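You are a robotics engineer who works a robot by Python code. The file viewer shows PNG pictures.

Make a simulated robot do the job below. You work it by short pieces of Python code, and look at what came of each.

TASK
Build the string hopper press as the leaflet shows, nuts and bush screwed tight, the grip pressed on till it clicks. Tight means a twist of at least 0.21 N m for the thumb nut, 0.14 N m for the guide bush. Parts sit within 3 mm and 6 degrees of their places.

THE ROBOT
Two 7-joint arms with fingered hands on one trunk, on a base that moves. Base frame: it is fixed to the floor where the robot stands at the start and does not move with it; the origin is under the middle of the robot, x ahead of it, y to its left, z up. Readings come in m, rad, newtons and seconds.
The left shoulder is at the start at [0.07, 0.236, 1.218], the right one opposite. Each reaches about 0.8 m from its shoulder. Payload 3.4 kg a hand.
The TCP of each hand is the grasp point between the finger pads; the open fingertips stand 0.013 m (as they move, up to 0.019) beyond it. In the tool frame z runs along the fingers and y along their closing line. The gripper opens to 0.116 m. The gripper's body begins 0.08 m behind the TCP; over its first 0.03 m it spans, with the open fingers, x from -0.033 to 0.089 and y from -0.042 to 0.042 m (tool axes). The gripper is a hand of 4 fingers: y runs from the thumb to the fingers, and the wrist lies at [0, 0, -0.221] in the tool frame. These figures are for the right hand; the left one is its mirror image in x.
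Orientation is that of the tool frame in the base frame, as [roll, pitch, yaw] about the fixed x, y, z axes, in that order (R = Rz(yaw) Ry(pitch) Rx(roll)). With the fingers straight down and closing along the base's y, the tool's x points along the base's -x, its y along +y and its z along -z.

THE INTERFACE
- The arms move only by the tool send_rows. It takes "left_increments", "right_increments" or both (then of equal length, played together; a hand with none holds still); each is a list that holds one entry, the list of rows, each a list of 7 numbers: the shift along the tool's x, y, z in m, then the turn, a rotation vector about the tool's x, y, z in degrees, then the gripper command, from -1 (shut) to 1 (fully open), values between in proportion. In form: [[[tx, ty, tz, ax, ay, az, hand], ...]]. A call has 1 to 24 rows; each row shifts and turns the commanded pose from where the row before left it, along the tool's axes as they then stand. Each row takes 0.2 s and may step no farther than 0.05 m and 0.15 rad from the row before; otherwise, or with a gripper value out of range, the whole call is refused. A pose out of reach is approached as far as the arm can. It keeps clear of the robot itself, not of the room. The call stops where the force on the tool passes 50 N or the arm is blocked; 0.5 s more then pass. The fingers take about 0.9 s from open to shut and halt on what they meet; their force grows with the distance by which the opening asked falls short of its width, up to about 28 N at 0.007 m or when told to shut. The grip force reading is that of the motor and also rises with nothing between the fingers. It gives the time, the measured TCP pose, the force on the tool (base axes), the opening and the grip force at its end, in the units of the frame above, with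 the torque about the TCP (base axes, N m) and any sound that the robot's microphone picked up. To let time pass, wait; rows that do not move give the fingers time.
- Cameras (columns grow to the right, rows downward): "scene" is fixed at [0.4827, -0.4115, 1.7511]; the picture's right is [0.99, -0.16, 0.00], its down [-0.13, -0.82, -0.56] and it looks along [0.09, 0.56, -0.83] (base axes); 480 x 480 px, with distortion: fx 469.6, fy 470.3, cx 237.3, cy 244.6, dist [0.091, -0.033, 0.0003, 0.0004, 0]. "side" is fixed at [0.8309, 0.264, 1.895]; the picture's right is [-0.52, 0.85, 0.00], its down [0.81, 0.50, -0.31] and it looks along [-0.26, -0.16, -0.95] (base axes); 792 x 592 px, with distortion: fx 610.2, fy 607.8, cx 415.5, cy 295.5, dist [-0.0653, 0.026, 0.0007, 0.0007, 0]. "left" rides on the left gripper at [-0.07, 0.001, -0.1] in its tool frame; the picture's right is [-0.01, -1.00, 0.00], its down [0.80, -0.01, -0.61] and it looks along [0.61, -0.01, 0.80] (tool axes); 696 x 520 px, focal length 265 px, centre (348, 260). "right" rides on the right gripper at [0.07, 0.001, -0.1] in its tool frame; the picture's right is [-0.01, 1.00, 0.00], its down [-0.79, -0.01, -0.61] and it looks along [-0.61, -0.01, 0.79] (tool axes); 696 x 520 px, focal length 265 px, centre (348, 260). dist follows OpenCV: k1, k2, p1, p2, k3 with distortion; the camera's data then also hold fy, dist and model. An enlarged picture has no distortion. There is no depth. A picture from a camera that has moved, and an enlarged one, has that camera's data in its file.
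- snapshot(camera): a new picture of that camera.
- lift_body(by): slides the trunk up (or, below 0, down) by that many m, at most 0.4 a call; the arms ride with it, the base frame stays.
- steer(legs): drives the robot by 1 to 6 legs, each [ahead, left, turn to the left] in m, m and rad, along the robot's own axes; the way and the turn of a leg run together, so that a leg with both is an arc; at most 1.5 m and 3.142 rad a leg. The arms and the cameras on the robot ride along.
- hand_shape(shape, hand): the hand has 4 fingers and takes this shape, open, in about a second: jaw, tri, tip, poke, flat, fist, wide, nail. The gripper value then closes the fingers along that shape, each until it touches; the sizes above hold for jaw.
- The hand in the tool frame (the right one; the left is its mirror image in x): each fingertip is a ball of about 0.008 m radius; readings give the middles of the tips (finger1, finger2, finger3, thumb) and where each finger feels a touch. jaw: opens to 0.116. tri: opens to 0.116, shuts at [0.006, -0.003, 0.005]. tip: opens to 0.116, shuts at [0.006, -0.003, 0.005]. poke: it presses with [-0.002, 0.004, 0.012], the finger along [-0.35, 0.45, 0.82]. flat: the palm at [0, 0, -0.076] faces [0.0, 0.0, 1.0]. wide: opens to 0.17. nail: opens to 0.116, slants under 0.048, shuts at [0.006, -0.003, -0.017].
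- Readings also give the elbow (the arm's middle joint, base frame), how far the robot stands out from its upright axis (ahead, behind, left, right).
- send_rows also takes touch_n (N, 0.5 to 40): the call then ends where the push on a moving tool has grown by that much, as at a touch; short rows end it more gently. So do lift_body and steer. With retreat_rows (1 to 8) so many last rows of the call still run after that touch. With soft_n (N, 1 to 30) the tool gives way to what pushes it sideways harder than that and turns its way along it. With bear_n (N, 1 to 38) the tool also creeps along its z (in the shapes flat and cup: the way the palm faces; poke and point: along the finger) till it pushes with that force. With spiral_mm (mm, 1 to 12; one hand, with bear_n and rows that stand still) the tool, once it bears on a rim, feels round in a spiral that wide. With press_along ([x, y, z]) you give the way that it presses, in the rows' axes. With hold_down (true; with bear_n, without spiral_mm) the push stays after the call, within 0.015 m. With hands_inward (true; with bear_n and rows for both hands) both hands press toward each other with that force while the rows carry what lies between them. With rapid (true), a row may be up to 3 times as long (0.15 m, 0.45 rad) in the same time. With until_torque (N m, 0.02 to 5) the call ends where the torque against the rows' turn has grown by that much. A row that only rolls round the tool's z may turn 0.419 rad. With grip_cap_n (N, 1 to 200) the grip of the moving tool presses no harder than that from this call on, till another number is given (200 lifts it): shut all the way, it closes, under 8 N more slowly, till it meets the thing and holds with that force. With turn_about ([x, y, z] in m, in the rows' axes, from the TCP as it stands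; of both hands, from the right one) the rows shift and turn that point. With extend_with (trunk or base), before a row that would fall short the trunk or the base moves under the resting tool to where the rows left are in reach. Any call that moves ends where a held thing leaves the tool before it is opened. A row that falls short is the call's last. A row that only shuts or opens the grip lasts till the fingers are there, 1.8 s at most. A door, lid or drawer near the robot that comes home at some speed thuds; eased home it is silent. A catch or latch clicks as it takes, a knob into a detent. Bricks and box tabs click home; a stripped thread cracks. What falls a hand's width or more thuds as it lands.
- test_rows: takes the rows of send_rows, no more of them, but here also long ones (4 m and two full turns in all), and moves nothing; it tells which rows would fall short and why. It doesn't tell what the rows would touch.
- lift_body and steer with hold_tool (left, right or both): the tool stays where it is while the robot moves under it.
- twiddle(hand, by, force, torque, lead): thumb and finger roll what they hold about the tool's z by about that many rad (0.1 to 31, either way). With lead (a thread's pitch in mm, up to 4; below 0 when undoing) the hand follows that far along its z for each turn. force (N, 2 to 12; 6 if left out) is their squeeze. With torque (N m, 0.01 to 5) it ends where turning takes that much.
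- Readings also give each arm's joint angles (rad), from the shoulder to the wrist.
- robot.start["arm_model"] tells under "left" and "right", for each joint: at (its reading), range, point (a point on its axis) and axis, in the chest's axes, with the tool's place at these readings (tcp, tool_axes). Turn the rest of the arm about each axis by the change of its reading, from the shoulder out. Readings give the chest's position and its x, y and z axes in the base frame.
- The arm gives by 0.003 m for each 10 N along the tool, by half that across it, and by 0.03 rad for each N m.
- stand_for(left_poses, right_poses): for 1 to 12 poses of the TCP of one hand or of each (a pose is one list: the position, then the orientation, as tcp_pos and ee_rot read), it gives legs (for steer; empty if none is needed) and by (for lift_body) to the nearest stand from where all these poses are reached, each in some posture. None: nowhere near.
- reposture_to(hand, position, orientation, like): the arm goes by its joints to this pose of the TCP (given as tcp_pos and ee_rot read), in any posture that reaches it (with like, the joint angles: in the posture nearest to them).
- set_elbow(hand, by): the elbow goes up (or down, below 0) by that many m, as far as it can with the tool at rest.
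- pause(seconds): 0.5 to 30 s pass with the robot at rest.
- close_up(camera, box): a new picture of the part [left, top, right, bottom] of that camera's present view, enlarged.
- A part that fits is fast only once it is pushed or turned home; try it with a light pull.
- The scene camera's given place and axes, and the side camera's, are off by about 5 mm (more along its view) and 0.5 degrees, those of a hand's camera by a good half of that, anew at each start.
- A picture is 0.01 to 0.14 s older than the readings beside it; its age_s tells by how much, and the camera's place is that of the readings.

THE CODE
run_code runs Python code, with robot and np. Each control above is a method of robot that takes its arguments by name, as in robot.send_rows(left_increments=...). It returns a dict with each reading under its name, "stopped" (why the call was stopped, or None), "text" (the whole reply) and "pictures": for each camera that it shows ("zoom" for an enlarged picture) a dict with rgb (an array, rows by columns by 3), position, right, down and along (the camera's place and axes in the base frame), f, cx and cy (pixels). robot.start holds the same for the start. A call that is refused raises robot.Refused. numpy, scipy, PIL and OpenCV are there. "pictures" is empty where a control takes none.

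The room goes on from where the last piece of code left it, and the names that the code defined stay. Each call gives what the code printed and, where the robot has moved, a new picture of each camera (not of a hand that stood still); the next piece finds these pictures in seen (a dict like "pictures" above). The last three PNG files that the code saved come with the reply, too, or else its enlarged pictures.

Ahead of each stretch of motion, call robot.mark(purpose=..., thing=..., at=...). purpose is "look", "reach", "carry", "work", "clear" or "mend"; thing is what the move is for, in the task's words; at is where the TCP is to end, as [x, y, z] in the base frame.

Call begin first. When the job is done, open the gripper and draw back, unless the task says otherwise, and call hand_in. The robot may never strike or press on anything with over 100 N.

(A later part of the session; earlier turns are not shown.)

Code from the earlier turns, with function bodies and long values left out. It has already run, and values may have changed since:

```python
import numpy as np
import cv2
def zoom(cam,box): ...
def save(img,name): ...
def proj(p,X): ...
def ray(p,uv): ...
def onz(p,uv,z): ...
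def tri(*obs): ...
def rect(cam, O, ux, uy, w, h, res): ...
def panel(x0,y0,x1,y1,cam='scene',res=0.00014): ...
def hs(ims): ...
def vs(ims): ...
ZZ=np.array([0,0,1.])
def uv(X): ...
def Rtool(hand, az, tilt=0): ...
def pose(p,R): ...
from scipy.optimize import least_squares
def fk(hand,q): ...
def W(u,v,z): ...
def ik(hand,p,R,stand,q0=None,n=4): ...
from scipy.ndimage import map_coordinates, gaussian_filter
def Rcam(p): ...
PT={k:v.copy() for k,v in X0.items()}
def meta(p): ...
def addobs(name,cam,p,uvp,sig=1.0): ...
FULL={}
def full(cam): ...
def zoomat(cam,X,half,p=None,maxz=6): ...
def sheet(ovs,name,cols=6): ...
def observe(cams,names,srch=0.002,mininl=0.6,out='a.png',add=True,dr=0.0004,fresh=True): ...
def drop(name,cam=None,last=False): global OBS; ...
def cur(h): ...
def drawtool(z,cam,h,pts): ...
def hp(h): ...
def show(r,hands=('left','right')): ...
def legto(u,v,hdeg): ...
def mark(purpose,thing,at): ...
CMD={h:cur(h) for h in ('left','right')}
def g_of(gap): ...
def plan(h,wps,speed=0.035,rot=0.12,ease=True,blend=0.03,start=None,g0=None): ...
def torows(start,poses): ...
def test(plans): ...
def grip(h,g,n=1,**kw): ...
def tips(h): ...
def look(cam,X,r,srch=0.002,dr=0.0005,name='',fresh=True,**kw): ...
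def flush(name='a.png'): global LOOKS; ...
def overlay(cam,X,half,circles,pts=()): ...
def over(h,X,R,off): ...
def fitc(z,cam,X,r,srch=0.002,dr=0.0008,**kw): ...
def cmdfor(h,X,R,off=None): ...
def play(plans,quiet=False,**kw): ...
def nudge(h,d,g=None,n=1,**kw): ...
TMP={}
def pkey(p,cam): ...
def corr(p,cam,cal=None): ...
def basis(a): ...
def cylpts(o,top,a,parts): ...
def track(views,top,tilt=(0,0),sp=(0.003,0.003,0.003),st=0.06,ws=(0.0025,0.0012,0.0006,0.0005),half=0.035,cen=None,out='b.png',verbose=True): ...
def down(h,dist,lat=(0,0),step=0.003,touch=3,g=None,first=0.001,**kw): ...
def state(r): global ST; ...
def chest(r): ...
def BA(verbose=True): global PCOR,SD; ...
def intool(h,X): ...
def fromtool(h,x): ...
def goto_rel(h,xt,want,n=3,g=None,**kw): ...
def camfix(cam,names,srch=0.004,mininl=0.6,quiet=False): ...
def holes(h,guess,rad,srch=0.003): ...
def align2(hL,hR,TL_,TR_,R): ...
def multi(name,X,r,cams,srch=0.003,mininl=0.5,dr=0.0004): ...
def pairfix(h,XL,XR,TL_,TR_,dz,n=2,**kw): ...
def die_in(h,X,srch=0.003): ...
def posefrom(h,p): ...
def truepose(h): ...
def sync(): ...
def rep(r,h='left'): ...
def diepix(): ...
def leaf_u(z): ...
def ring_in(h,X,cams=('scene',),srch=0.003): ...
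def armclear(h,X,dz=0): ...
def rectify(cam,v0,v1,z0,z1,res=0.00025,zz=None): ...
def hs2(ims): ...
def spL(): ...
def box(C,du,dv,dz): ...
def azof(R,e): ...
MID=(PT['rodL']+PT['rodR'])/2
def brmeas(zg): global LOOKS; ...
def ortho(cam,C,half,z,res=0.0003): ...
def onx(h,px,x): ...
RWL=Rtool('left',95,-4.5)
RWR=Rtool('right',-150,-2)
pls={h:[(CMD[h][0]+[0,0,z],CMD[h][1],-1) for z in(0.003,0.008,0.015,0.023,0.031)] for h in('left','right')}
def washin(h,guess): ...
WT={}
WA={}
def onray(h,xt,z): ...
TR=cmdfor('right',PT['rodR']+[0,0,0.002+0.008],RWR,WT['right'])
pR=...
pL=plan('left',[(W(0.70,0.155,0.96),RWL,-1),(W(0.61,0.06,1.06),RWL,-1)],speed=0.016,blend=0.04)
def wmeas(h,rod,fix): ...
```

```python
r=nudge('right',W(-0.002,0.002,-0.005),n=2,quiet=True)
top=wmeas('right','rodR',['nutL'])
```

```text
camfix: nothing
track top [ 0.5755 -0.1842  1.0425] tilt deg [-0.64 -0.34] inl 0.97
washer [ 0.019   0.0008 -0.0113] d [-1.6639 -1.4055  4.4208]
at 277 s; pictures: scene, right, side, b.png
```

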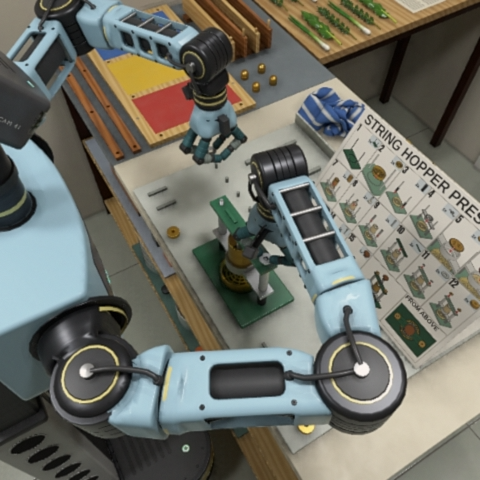

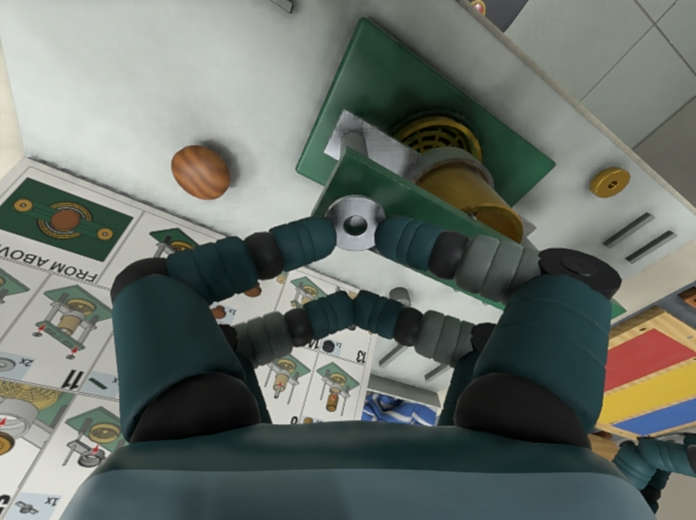

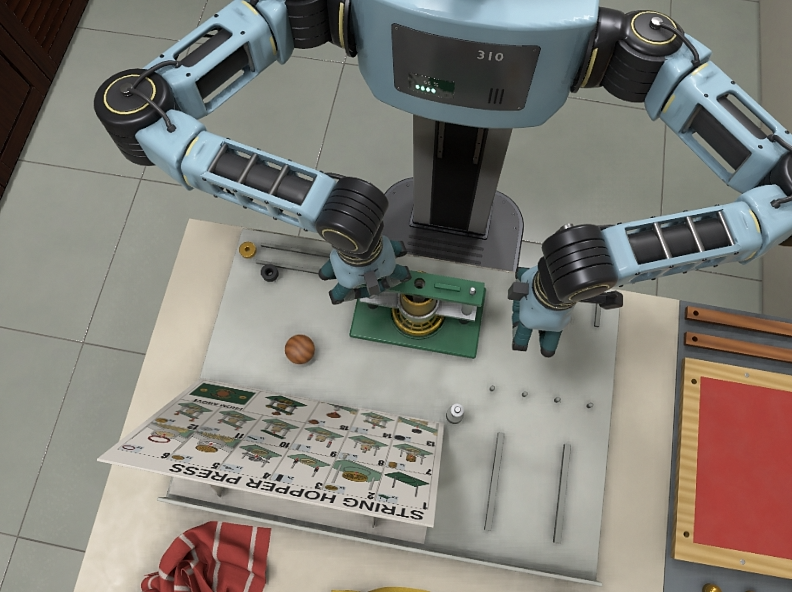

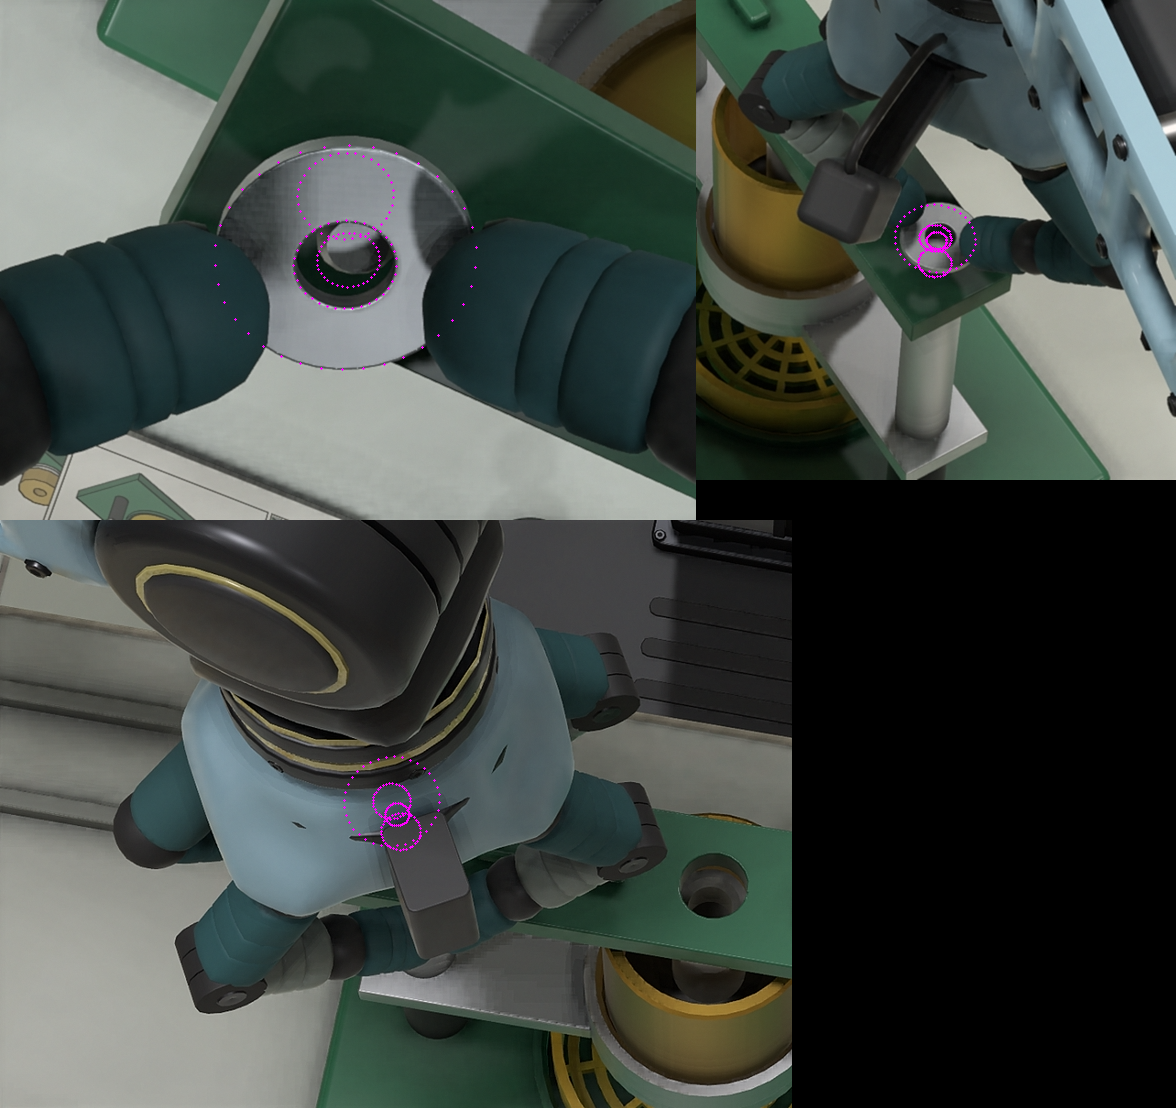

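```python
def edgefit(h,models,ext=(),sp=(0.0009,0.0009,0.0008),sr=0.0015,ws=(0.0025,0.0012,0.0006,0.0005),out='a.png',verbose=True):
    """fix the hand camera's pose. models: list of (centre,half,fn(campos)->(P,T)) of fixed things seen by hand camera h;
       ext: list of (cam,centre_in_tool,half,fn(campos,pose)->(P,T)) of held things seen by other cameras"""
    p=full(h);k=pkey(p,h);TMP.pop(k,None);items=[]
    def prep(z,cam,X):
        pc=corr(z,cam);F=np.sqrt(z['rgb'].astype(np.float32)+8)*16;mm=((X-pc['position'])@pc['along'])/pc['f'];sg=max(1.0,0.00012/mm)
        return gaussian_filter(F,(sg,sg,0),order=(0,1,0))*sg,gaussian_filter(F,(sg,sg,0),order=(1,0,0))*sg,mm
    for C,half,fn in models:
        z=zoomat(h,C,half)
        if z is not None: items.append((h,z,fn,prep(z,h,C),False))
    for cam,ct,half,fn in ext:
        full(cam);C=fromtool(h,ct);z=zoomat(cam,C,half);items.append((cam,z,fn,prep(z,cam,C),True))
    def pts(it,x):
        TMP[k]=x;cam,z,fn,_,held=it;pc=corr(z,cam)
        P,T=fn(pc['position'],truepose(h)) if held else fn(pc['position'])
        return pc,P,T
    x=np.zeros(6)
    for w in ws:
        M=[]
        for it in items:
            pc,P,T=pts(it,x);Gx,Gy,mm=it[3]
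            q=proj(pc,P);t=proj(pc,P+T*1e-4)-q;t/=np.linalg.norm(t,axis=1)[:,None];n=np.stack([-t[:,1],t[:,0]],1)
            s=np.linspace(-1,1,61)*max(w/mm,2.5);xs=q[:,:1]+n[:,:1]*s;ys=q[:,1:]+n[:,1:]*s
            GX=[map_coordinates(Gx[...,c],[ys,xs],order=1) for c in range(3)];GY=[map_coordinates(Gy[...,c],[ys,xs],order=1) for c in range(3)]
            gn=np.sqrt(sum((a*n[:,:1]+b*n[:,1:])**2 for a,b in zip(GX,GY)));gt=np.sqrt(sum((a*t[:,:1]+b*t[:,1:])**2 for a,b in zip(GX,GY)))
            g=np.sqrt(np.maximum(gn-2*gt,0))*(1-0.4*np.linspace(-1,1,61)**2);j=g.argmax(1);i=np.arange(len(j));ok=(j>0)&(j<60)&(gn[i,j]>1.0)&(g[i,j]>0.5)
            M.append((np.stack([xs[i,j],ys[i,j]],1),n,ok))
        def f(x):
            r=[]
            for it,(e,n,ok) in zip(items,M):
                pc,P,T=pts(it,x);mm=it[3][2];r.append((((proj(pc,P)-e)*n).sum(1)*mm/max(0.00015,0.6*mm))[ok])
            return np.r_[np.concatenate(r),Rcam(p)@x[:3]/np.array(sp)*2,x[3:]/sr*2]
        s=least_squares(f,x,x_scale=1e-3,loss='cauchy',f_scale=max(1.0,w/0.0008));x=s.x
    ims=[]
    for it in items:
        pc,P,T=pts(it,x);im=(255*(it[1]['rgb']/255.)**0.7).astype(np.uint8)
        for q in proj(pc,P): cv2.circle(im,(int(round(q[0])),int(round(q[1]))),1,(255,0,255),-1)
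        ims.append(im)
    TMP[k]=x
    if out: save(vs([hs(ims[i:i+2]) for i in range(0,len(ims),2)]),out)
    if verbose: print('edgefit',h,'shift',np.round(uv(Rcam(p)@x[:3])*1000,2),'rot',np.round(x[3:]*1000,1),'inl',round(float((np.abs(s.fun[:-6])<1.5).sum()/sum(len(m[2]) for m in M)),2))
def cyl(top,parts): return lambda o:cylpts(o,np.array(top),ZZ,parts)
def heldcyl(xt,at,parts): return lambda o,pose:cylpts(o,pose[0]+pose[1]@xt,pose[1]@at,parts)
def segs(*ss,n=16):
    P=np.vstack([np.linspace(a,b,n) for a,b in ss]);T=np.vstack([np.tile((b-a)/np.linalg.norm(b-a),(n,1)) for a,b in ss]);return lambda o:(P,T)
def both(*fs): return lambda o:tuple(np.vstack(x) for x in zip(*[f(o) for f in fs]))
# bridge pose from the fixed cameras
LOOKS=[]
X=multi('brC2',np.r_[MID[:2],1.0263],0.0088,['side','scene']);flush('c.png')
at=CMD['right'][1].T@ZZ
edgefit('right',[(PT['rodR'],0.012,cyl(PT['rodR'],[('c',0.003,0,(70,290))])),(PT['nutL'],0.02,cyl(PT['nutL'],[('c',0.0141,0,'all')]))],
        ext=[('scene',WT['right'],0.02,heldcyl(WT['right'],at,[('c',0.0047,0,'all'),('c',0.0119,0,(-60,30)),('c',0.0119,0,(130,220))]))])
print('d',uv(fromtool('right',[0.019,0.0008,-0.0113])-PT['rodR'])*1000)
```

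```text
brC2 side [ 0.5764 -0.1024  1.0263] 8.75 0.9
   brC2 scene [ 0.5801 -0.1014  1.0263] 9.06 0.24
edgefit right shift [ 2.63 -0.08 -1.67] rot [-0.2  4.7  2.1] inl 0.85
d [ 0.7855 -1.0335  2.7701]
at 277 s; pictures: c.png, a.png
```

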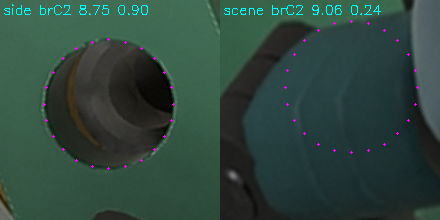

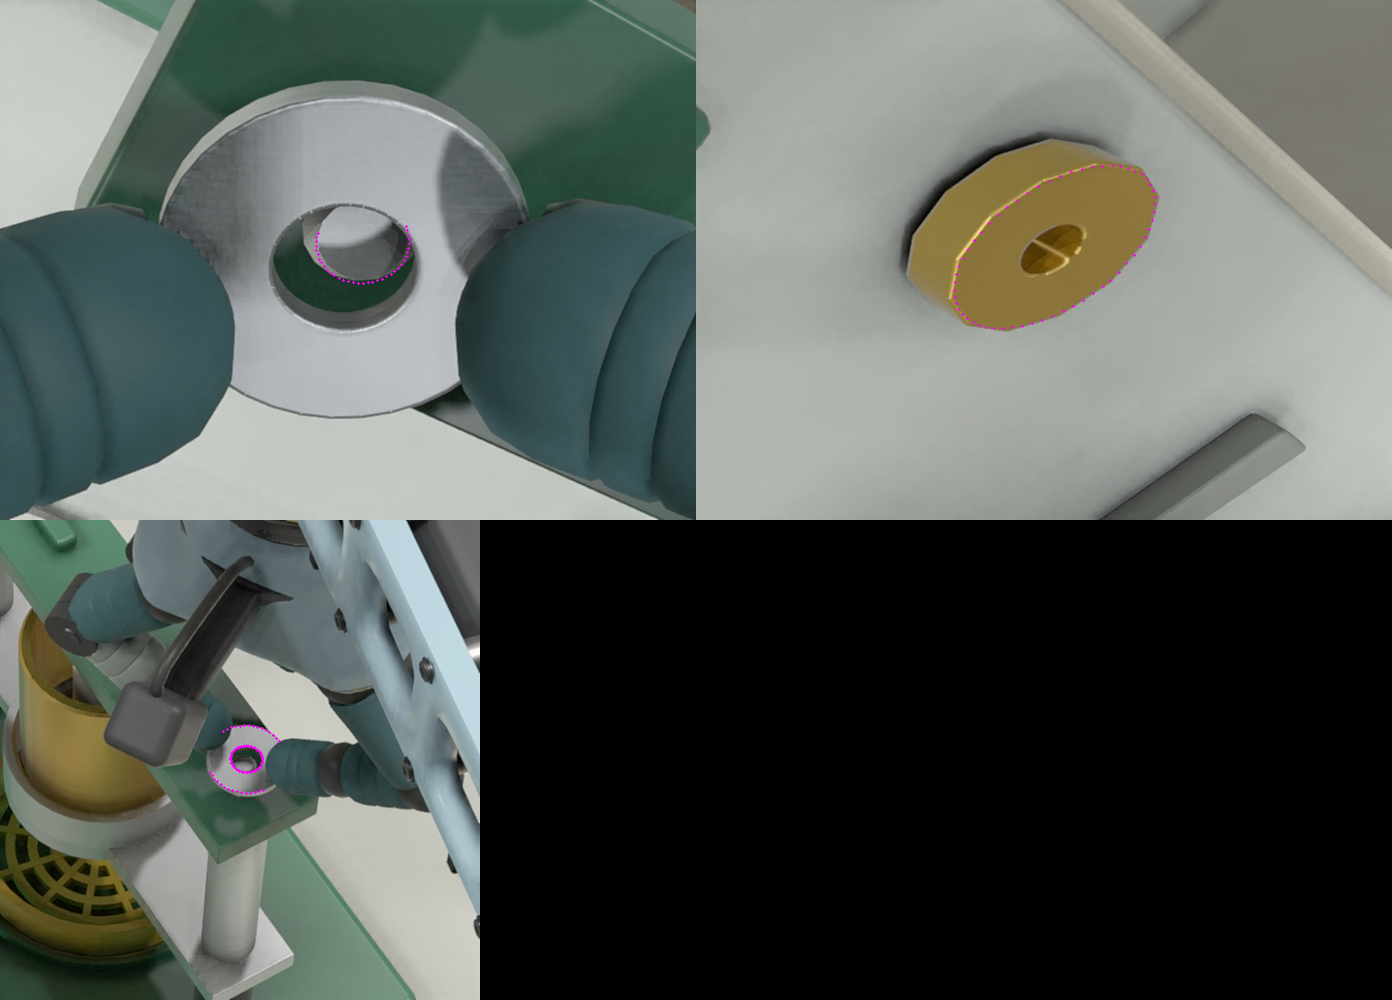

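```python
z0=CMD['right'][0][2]
r=down('right',0.013,lat=(-0.0003,0.0009),step=0.002,touch=2.5,first=0.0002)
print(z0-CMD['right'][0][2])
top=wmeas('right','rodR',[])
```

```text
t=279.4 stopped=None
 right uvz=[ 0.5924 -0.1733  1.021 ] lean=[1.49 1.09] F=[-0.7  0.3 -0.7] M=[0.01 0.01 0.01] gap=0.0078 gf=7.5 q=[ 1.66  0.64 -1.58  2.01 -1.51  1.56  2.42]
 left_touch: [[-0.02, 0.0119, -0.0092], -, -, [-0.0184, -0.0102, -0.009]]
 right_touch: [[0.0181, 0.0128, -0.0093], -, -, [0.0194, -0.0108, -0.0092]]
 right joints allow a turn about the tool's z of: [0.524, -5.411]
 err right [0.5 1.3 1.3] [-0.03  0.03 -0.13]
0.011197440200527708
camfix: nothing
track top [ 0.5761 -0.1817  1.0324] tilt deg [1.32 0.78] inl 0.68
washer [ 0.019   0.0007 -0.0113] d [-0.3647  1.5385 -6.8018]
at 279 s; pictures: scene, right, side, b.png
```

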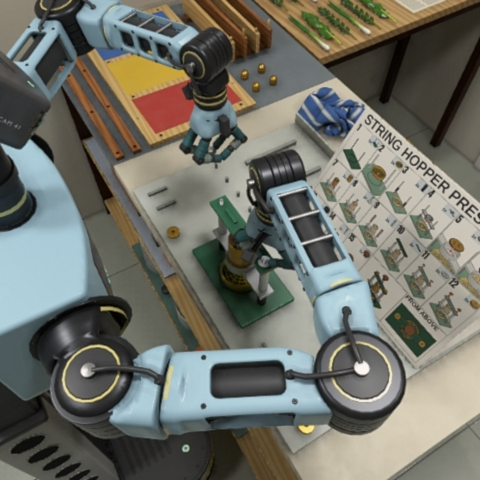

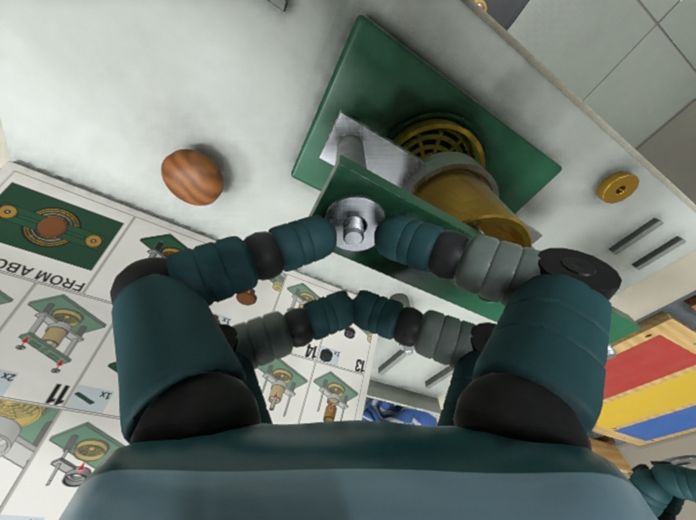

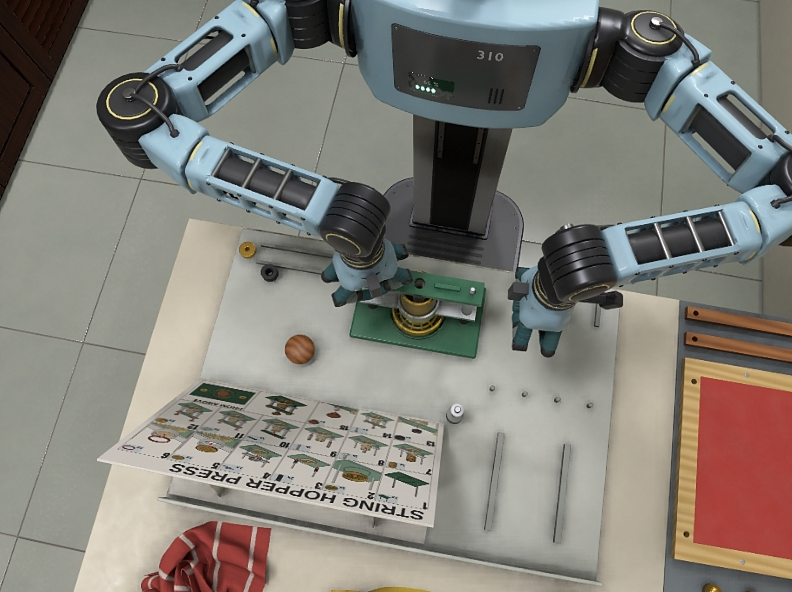

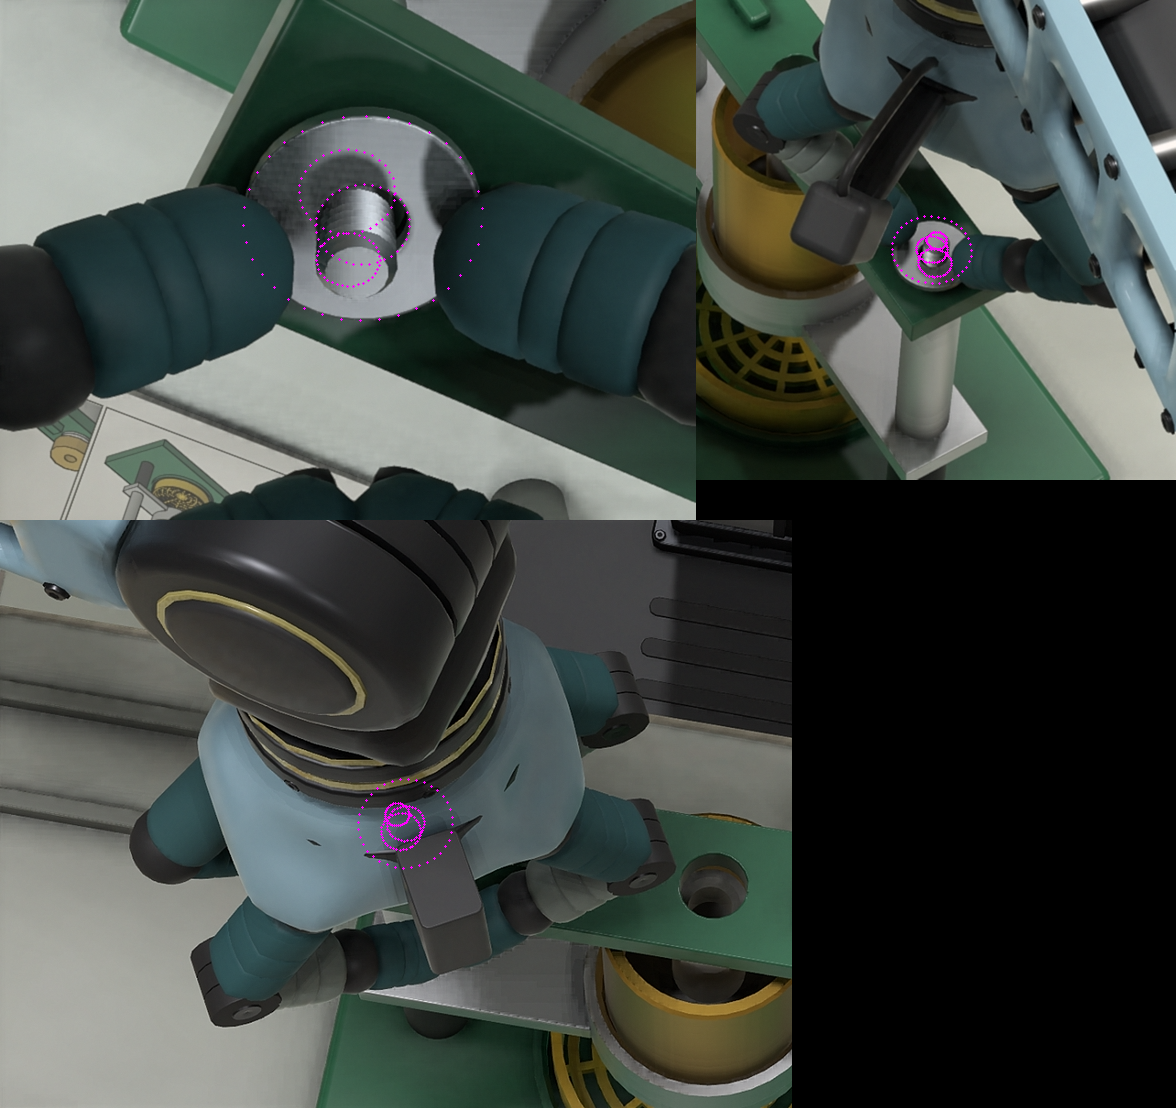

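```python
mark('clear','washer',CMD['right'][0]+[0,0,0.03])
r=grip('right',g_of(0.026))
X=PT['nutL']
ims=[overlay(c,X,0.022,[(X,0.0141),(X-[0,0,0.015],0.0141)]) for c in('right','left','scene','side')]
save(hs2(ims),'a.png')
BC=W(0.5764,-0.1024,1.0263)
pts=[BC+W(a*0.004,b,dz) for a in(-1,1) for b in(0.022,0.061) for dz in(0,0.005)]+[BC+W(a*0.018,0.096,dz) for a in(-1,1) for dz in(0,-0.01)]
save(hs2([overlay(c,BC+W(0,0.05,0),0.05,[],pts) for c in('left','scene','side')]+[overlay('right',PT['rodR'],0.025,[])]),'b.png')
```

```text
t=280.5 stopped=None
 right uvz=[ 0.5925 -0.1733  1.021 ] lean=[1.49 1.09] F=[0.  0.9 0. ] M=[ 0.03 -0.01  0.01] gap=0.0252 gf=0.0 q=[ 1.66  0.64 -1.58  2.01 -1.51  1.56  2.42]
 left_mean force: [0.16, 0.02, 0.1]
 left_touch: [[-0.02, 0.012, -0.0096], -, -, [-0.0193, -0.0118, -0.0079]]
 right_mean force: [-0.28, 0.14, -0.07]
 right joints allow a turn about the tool's z of: [0.524, -5.411]
 err right [-0.9 -0.8 -0.5] [-0.1   0.08 -0.12]
at 281 s; pictures: scene, right, side, a.png, b.png
```

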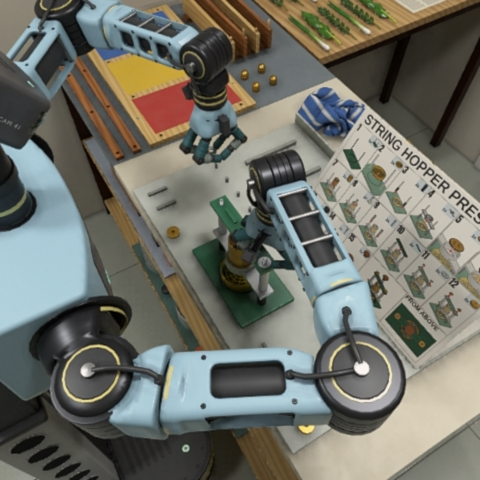

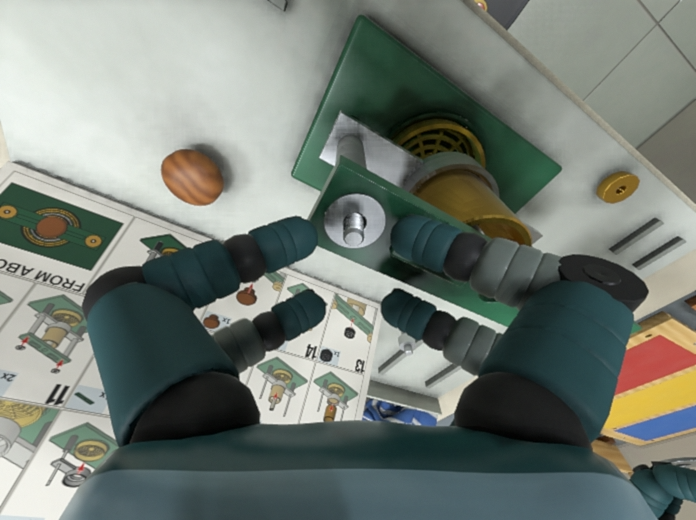

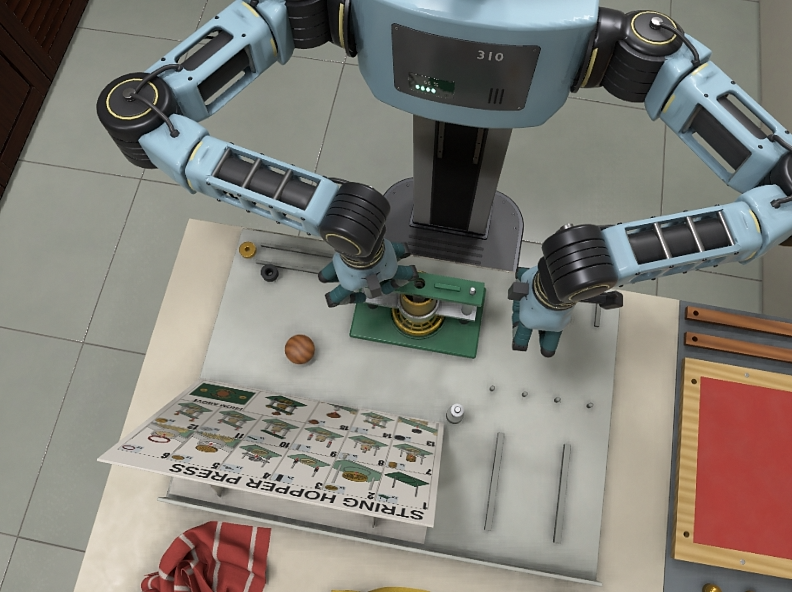

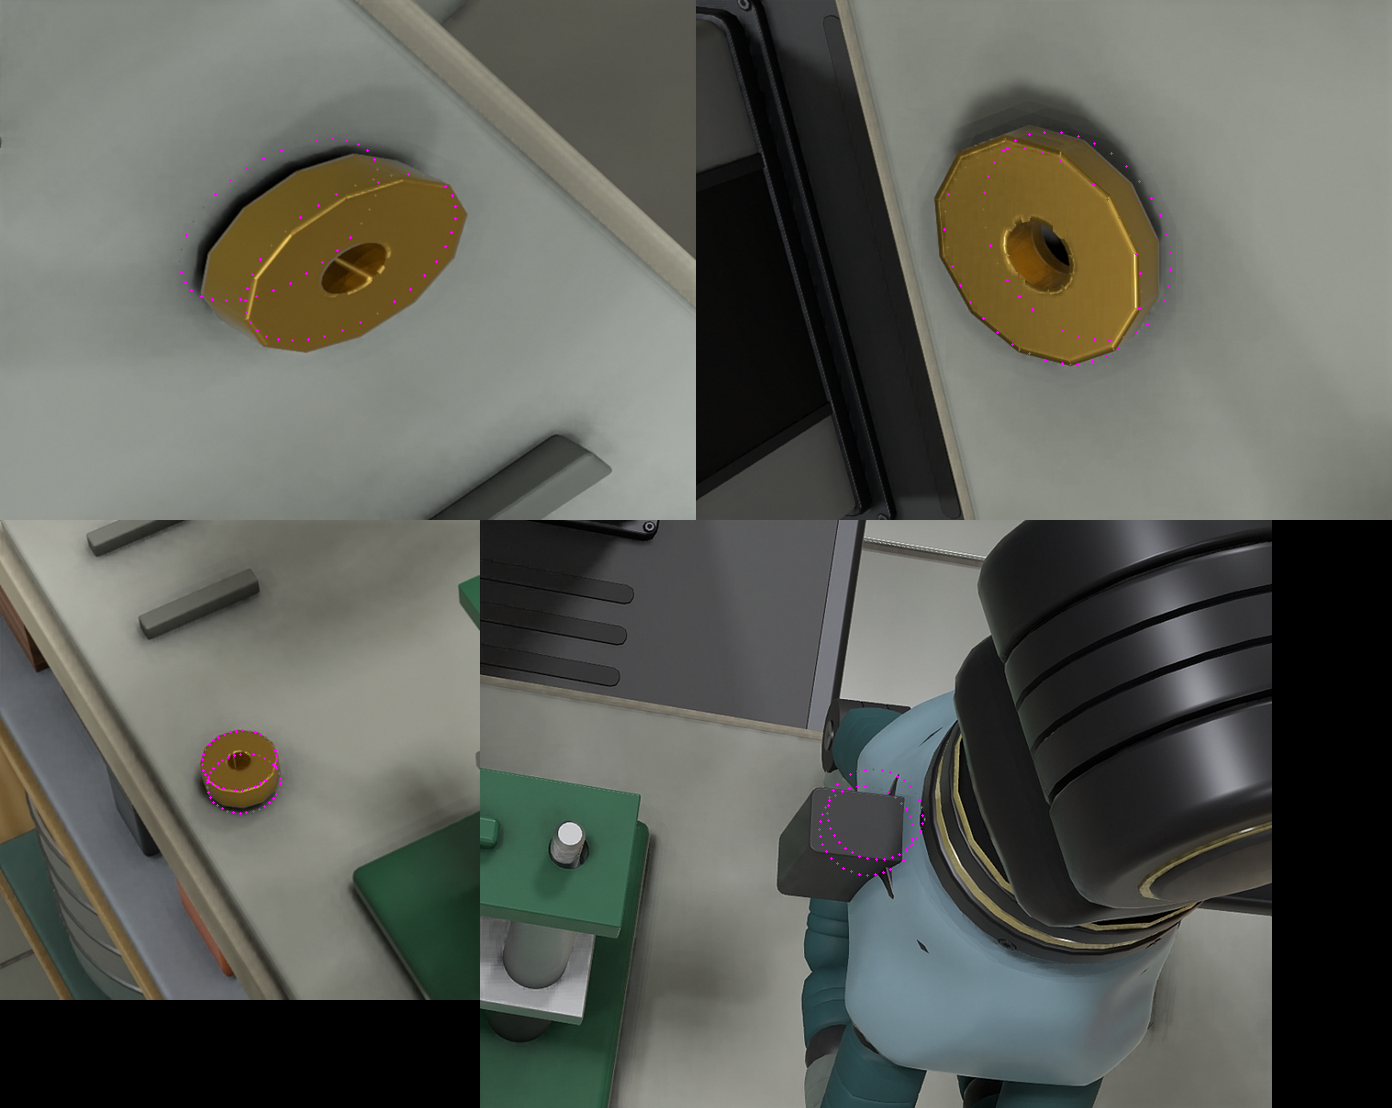

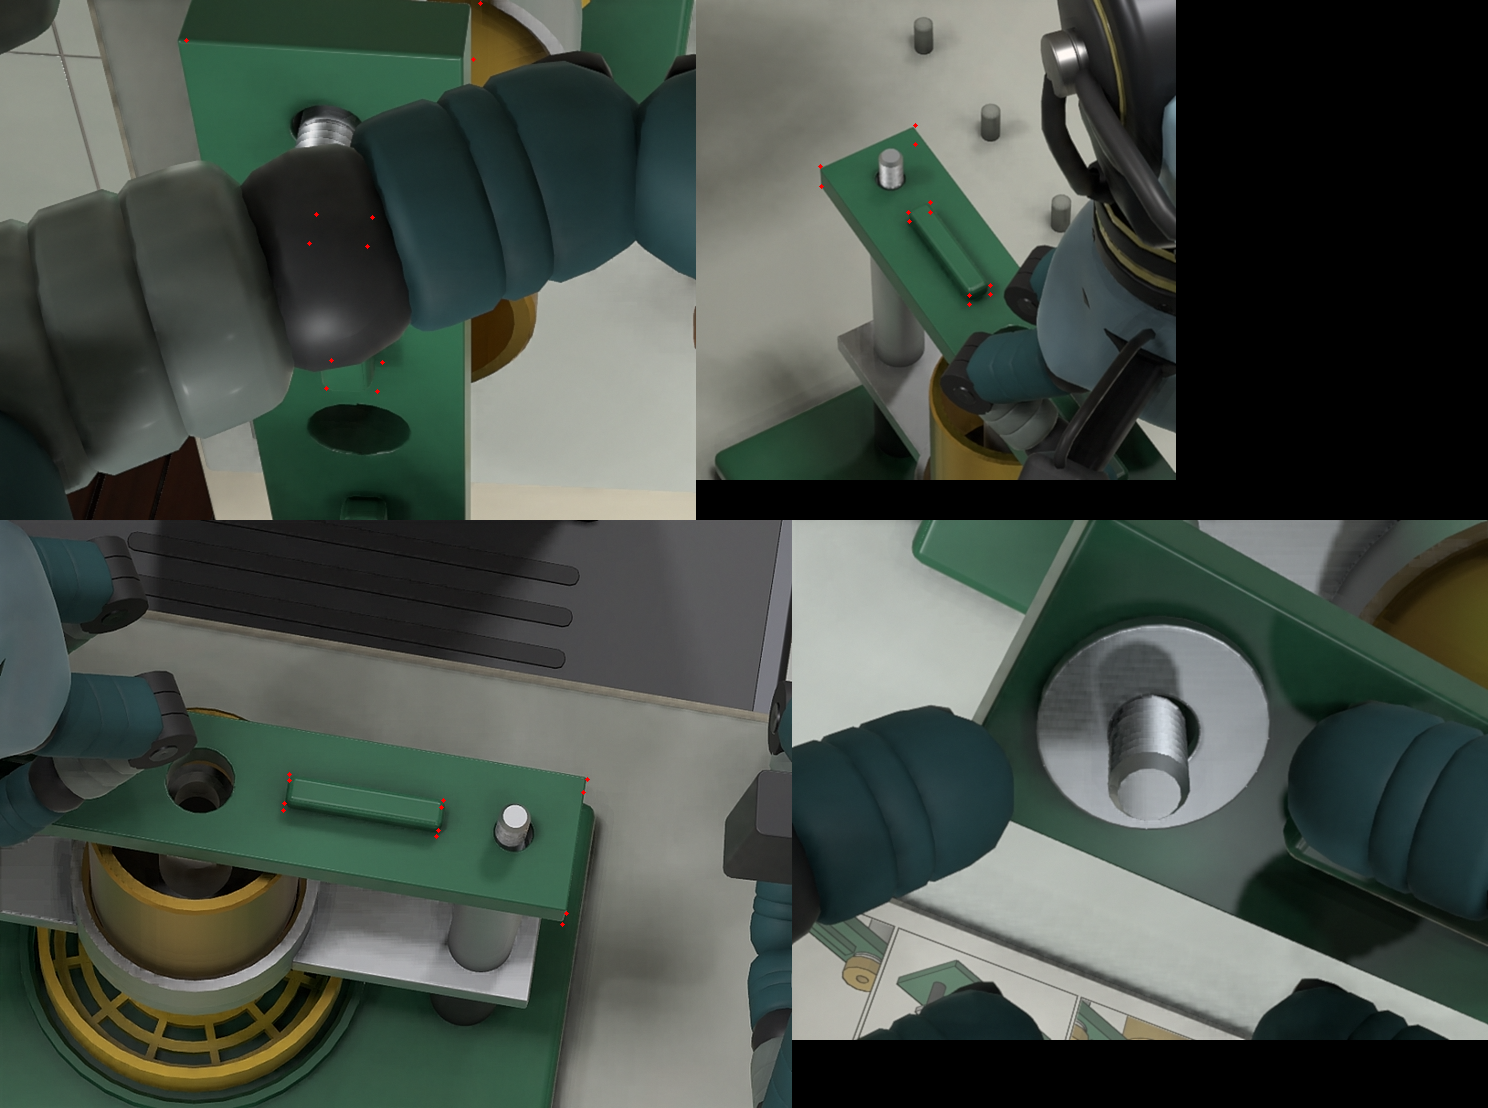

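```python
p,R=CMD['right']
NR=PT['nutR']
pR=plan('right',[(p+[0,0,0.032],Rtool('right',-142),g_of(0.034)),(W(0.56,-0.31,1.055),Rtool('right',-60),g_of(0.07)),(np.r_[NR[:2],0.965],Rtool('right',45),1.0)],speed=0.03,rot=0.14,blend=0.02)
TL=cmdfor('left',PT['rodL']+[0,0,0.002+0.0065],RWL,WT['left'])
pl0=plan('left',[(TL+W(0.004,0.012,0.018),RWL,-1),(TL+[0,0,0.008],RWL,-1),(TL,RWL,-1)],speed=0.015,blend=0.02)
pL=[(CMD['left'][0],CMD['left'][1],-1)]*(len(pR)-len(pl0)-6)+pl0
print(len(pR),len(pl0))
for a,b in zip(pR,pL+[pL[-1]]*6): print(uv(a[0]),uv(b[0]))
test({'right':pR})
```

```text
26 10
[ 0.5934 -0.1725  1.0365] [0.6104 0.0585 1.0608]
[ 0.592  -0.1784  1.0535] [0.6104 0.0585 1.0608]
[ 0.5887 -0.1918  1.0538] [0.6104 0.0585 1.0608]
[ 0.5855 -0.2052  1.0539] [0.6104 0.0585 1.0608]
[ 0.5822 -0.2187  1.054 ] [0.6104 0.0585 1.0608]
[ 0.5789 -0.2321  1.0542] [0.6104 0.0585 1.0608]
[ 0.5757 -0.2455  1.0543] [0.6104 0.0585 1.0608]
[ 0.5724 -0.259   1.0545] [0.6104 0.0585 1.0608]
[ 0.5691 -0.2724  1.0546] [0.6104 0.0585 1.0608]
[ 0.5659 -0.2858  1.0547] [0.6104 0.0585 1.0608]
[ 0.5626 -0.2993  1.0549] [0.6084 0.0517 1.0605]
[ 0.5593 -0.3114  1.053 ] [0.6042 0.0381 1.0598]
[ 0.5561 -0.3207  1.0467] [0.6    0.0244 1.0591]
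[ 0.5528 -0.3297  1.0399] [0.5959 0.0108 1.0585]
[ 0.5496 -0.3386  1.033 ] [ 0.5917 -0.0028  1.0578]
[ 0.5463 -0.3476  1.0261] [ 0.5875 -0.0164  1.0572]
[ 0.543  -0.3565  1.0193] [ 0.5834 -0.0299  1.0561]
[ 0.5398 -0.3655  1.0124] [ 0.5797 -0.0413  1.0494]
[ 0.5365 -0.3744  1.0055] [ 0.5785 -0.0449  1.0419]
[ 0.5333 -0.3833  0.9987] [ 0.5785 -0.0449  1.0384]
[ 0.53   -0.3923  0.9918] [ 0.5785 -0.0449  1.0384]
[ 0.5267 -0.4012  0.9849] [ 0.5785 -0.0449  1.0384]
[ 0.5235 -0.4102  0.9781] [ 0.5785 -0.0449  1.0384]
[ 0.5202 -0.4191  0.9712] [ 0.5785 -0.0449  1.0384]
[ 0.5181 -0.4249  0.9667] [ 0.5785 -0.0449  1.0384]
[ 0.5173 -0.4272  0.965 ] [ 0.5785 -0.0449  1.0384]
right (24 rows): every row is in reach
right fingertips at the last pose, as now bent (base frame): [[0.663, -0.204, 0.981], [0.647, -0.238, 0.981], [0.61, -0.222, 0.981], [0.625, -0.187, 0.981]]
at 281 s; pictures: scene, side
```

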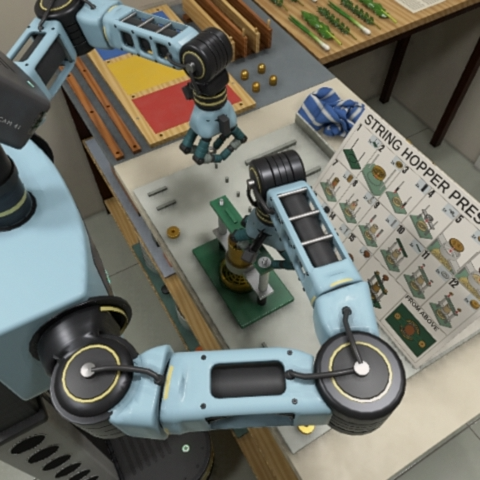

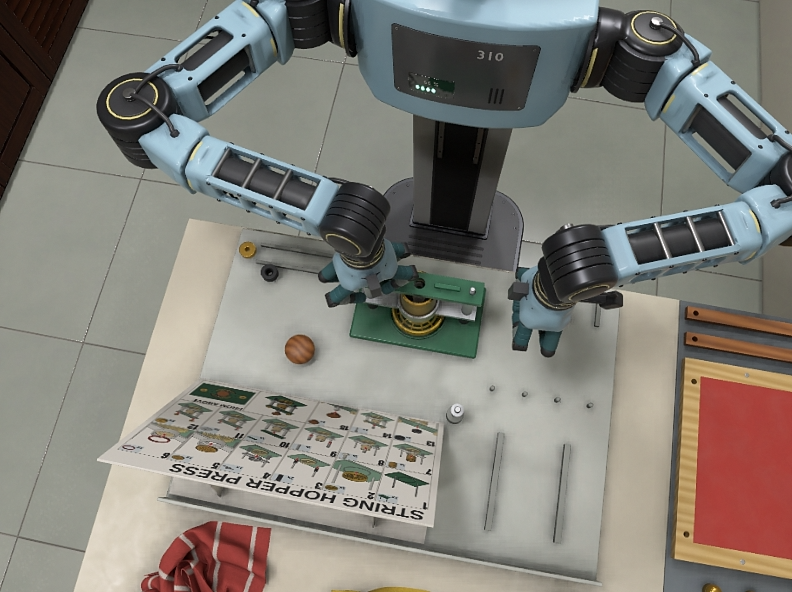

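```python
pL=[(CMD['left'][0],CMD['left'][1],-1)]*4+pl0
mark('carry','washer',TL-[0,0,0.018])
r=play({'left':pL,'right':pR})
top=wmeas('left','rodL',['spindle','nutR','bush'])
```

```text
t=287.6 stopped=None
 left uvz=[ 0.5772 -0.0445  1.0373] lean=[ 0.22 -4.23] F=[ 0.3  0.2 -1.2] M=[ 0.02  0.02 -0.02] gap=0.0074 gf=8.3 q=[ 1.68  0.59 -1.56  2.01 -1.45  1.52  1.52]
 right uvz=[ 0.5132 -0.4304  0.9632] lean=[0.27 0.14] F=[-0.2 -0.2 -0.5] M=[0.01 0.02 0.05] gap=0.1155 gf=0.1 q=[ 1.37  1.65 -1.5   2.36 -1.65  1.46 -1.65]
 left_touch: [[-0.0197, 0.0127, -0.0091], -, -, [-0.0185, -0.0116, -0.0091]]
 left joints allow a turn about the tool's z of: [4.538, -1.396]
 right joints allow a turn about the tool's z of: [4.538, -1.222]
 err left [-1.3  0.4 -1.1] [ 0.25  0.17 -0.05]
 err right [-4.1 -3.2 -1.8] [ 0.14 -0.27 -0.04]
camfix left ['spindle'] shift uvz [0.6 0.1 0.5] rot [-0.1  0.3  0.2] res mm 0.02
track top [ 0.577  -0.0259  1.0449] tilt deg [ 0.72 -0.01] inl 0.93
washer [-0.0209  0.0006 -0.0108] d [ 1.0934 -1.1569  8.1213]
at 288 s; pictures: scene, right, left, side, b.png
```

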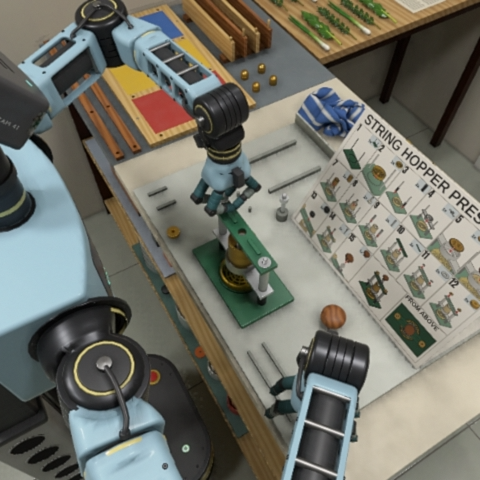

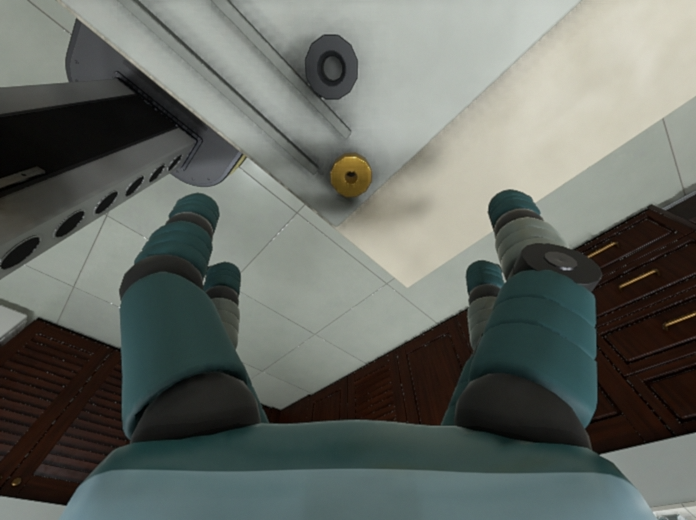

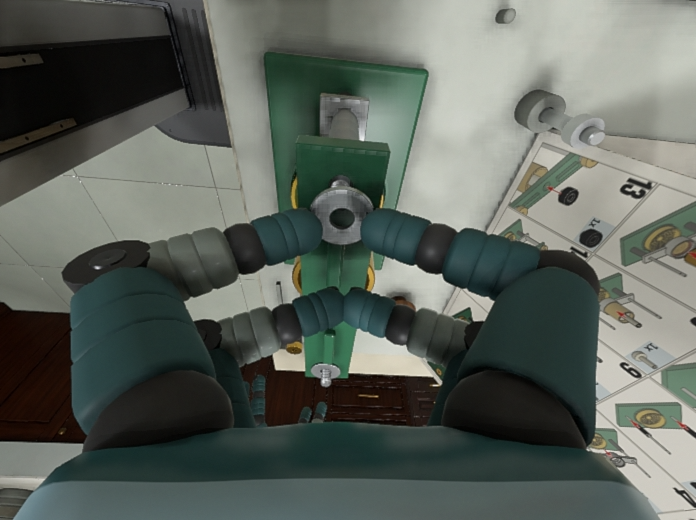

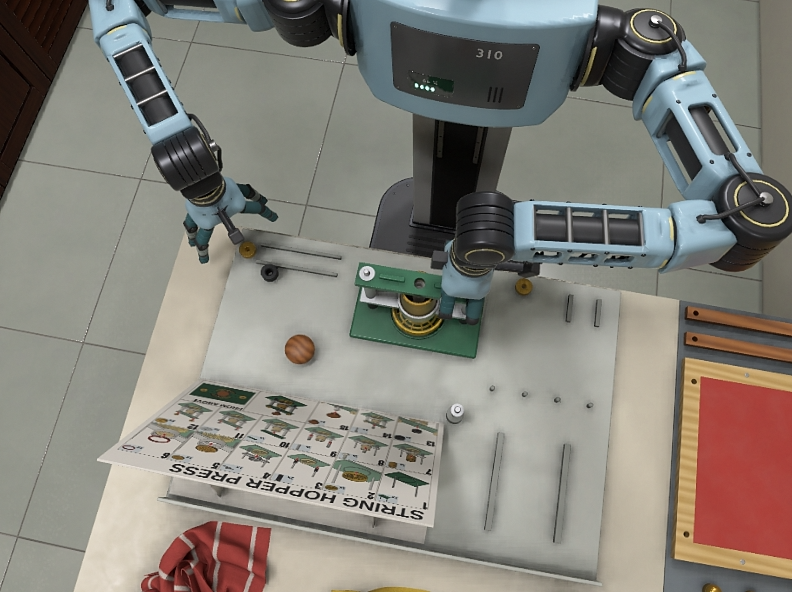

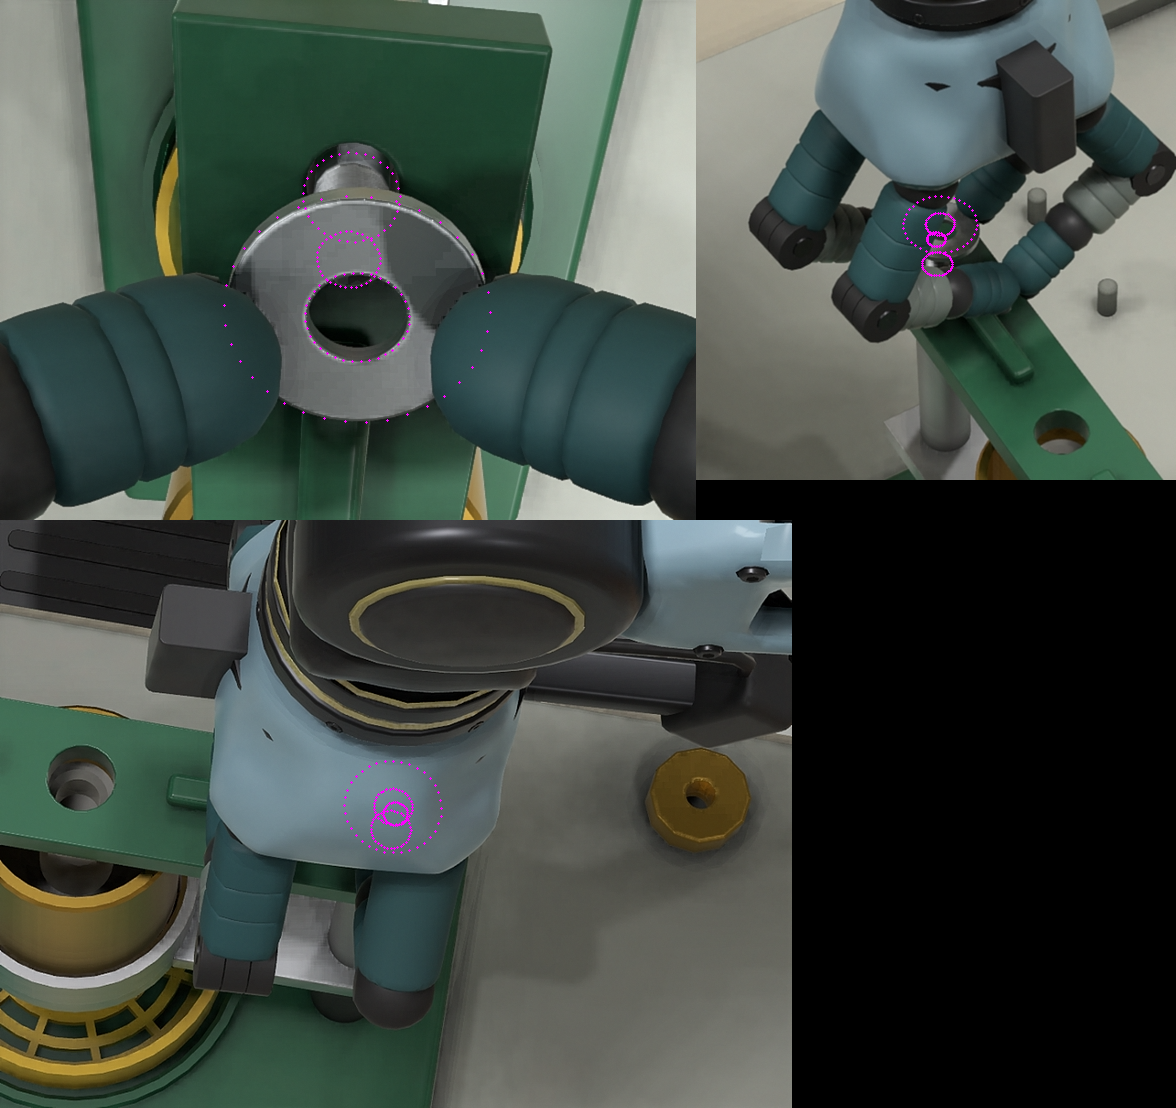

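```python
r=nudge('left',W(-0.001,0.0012,-0.0045),n=2,quiet=True)
edgefit('left',[(PT['rodL'],0.012,cyl(PT['rodL'],[('c',0.003,0,(70,290))])),(PT['spindle'],0.012,cyl(PT['spindle'],[('c',0.004,0,'all')])),(PT['rodR'],0.012,cyl(PT['rodR'],[('c',0.003,0,'all')]))])
print('d',uv(fromtool('left',[-0.0209,0.0006,-0.0108])-PT['rodL'])*1000)
```

```text
edgefit left shift [0.61 0.79 1.24] rot [ 0.2  1.8 -1.1] inl 0.89
d [ 0.1007 -0.1448  4.657 ]
at 288 s; pictures: scene, left, side, a.png
```

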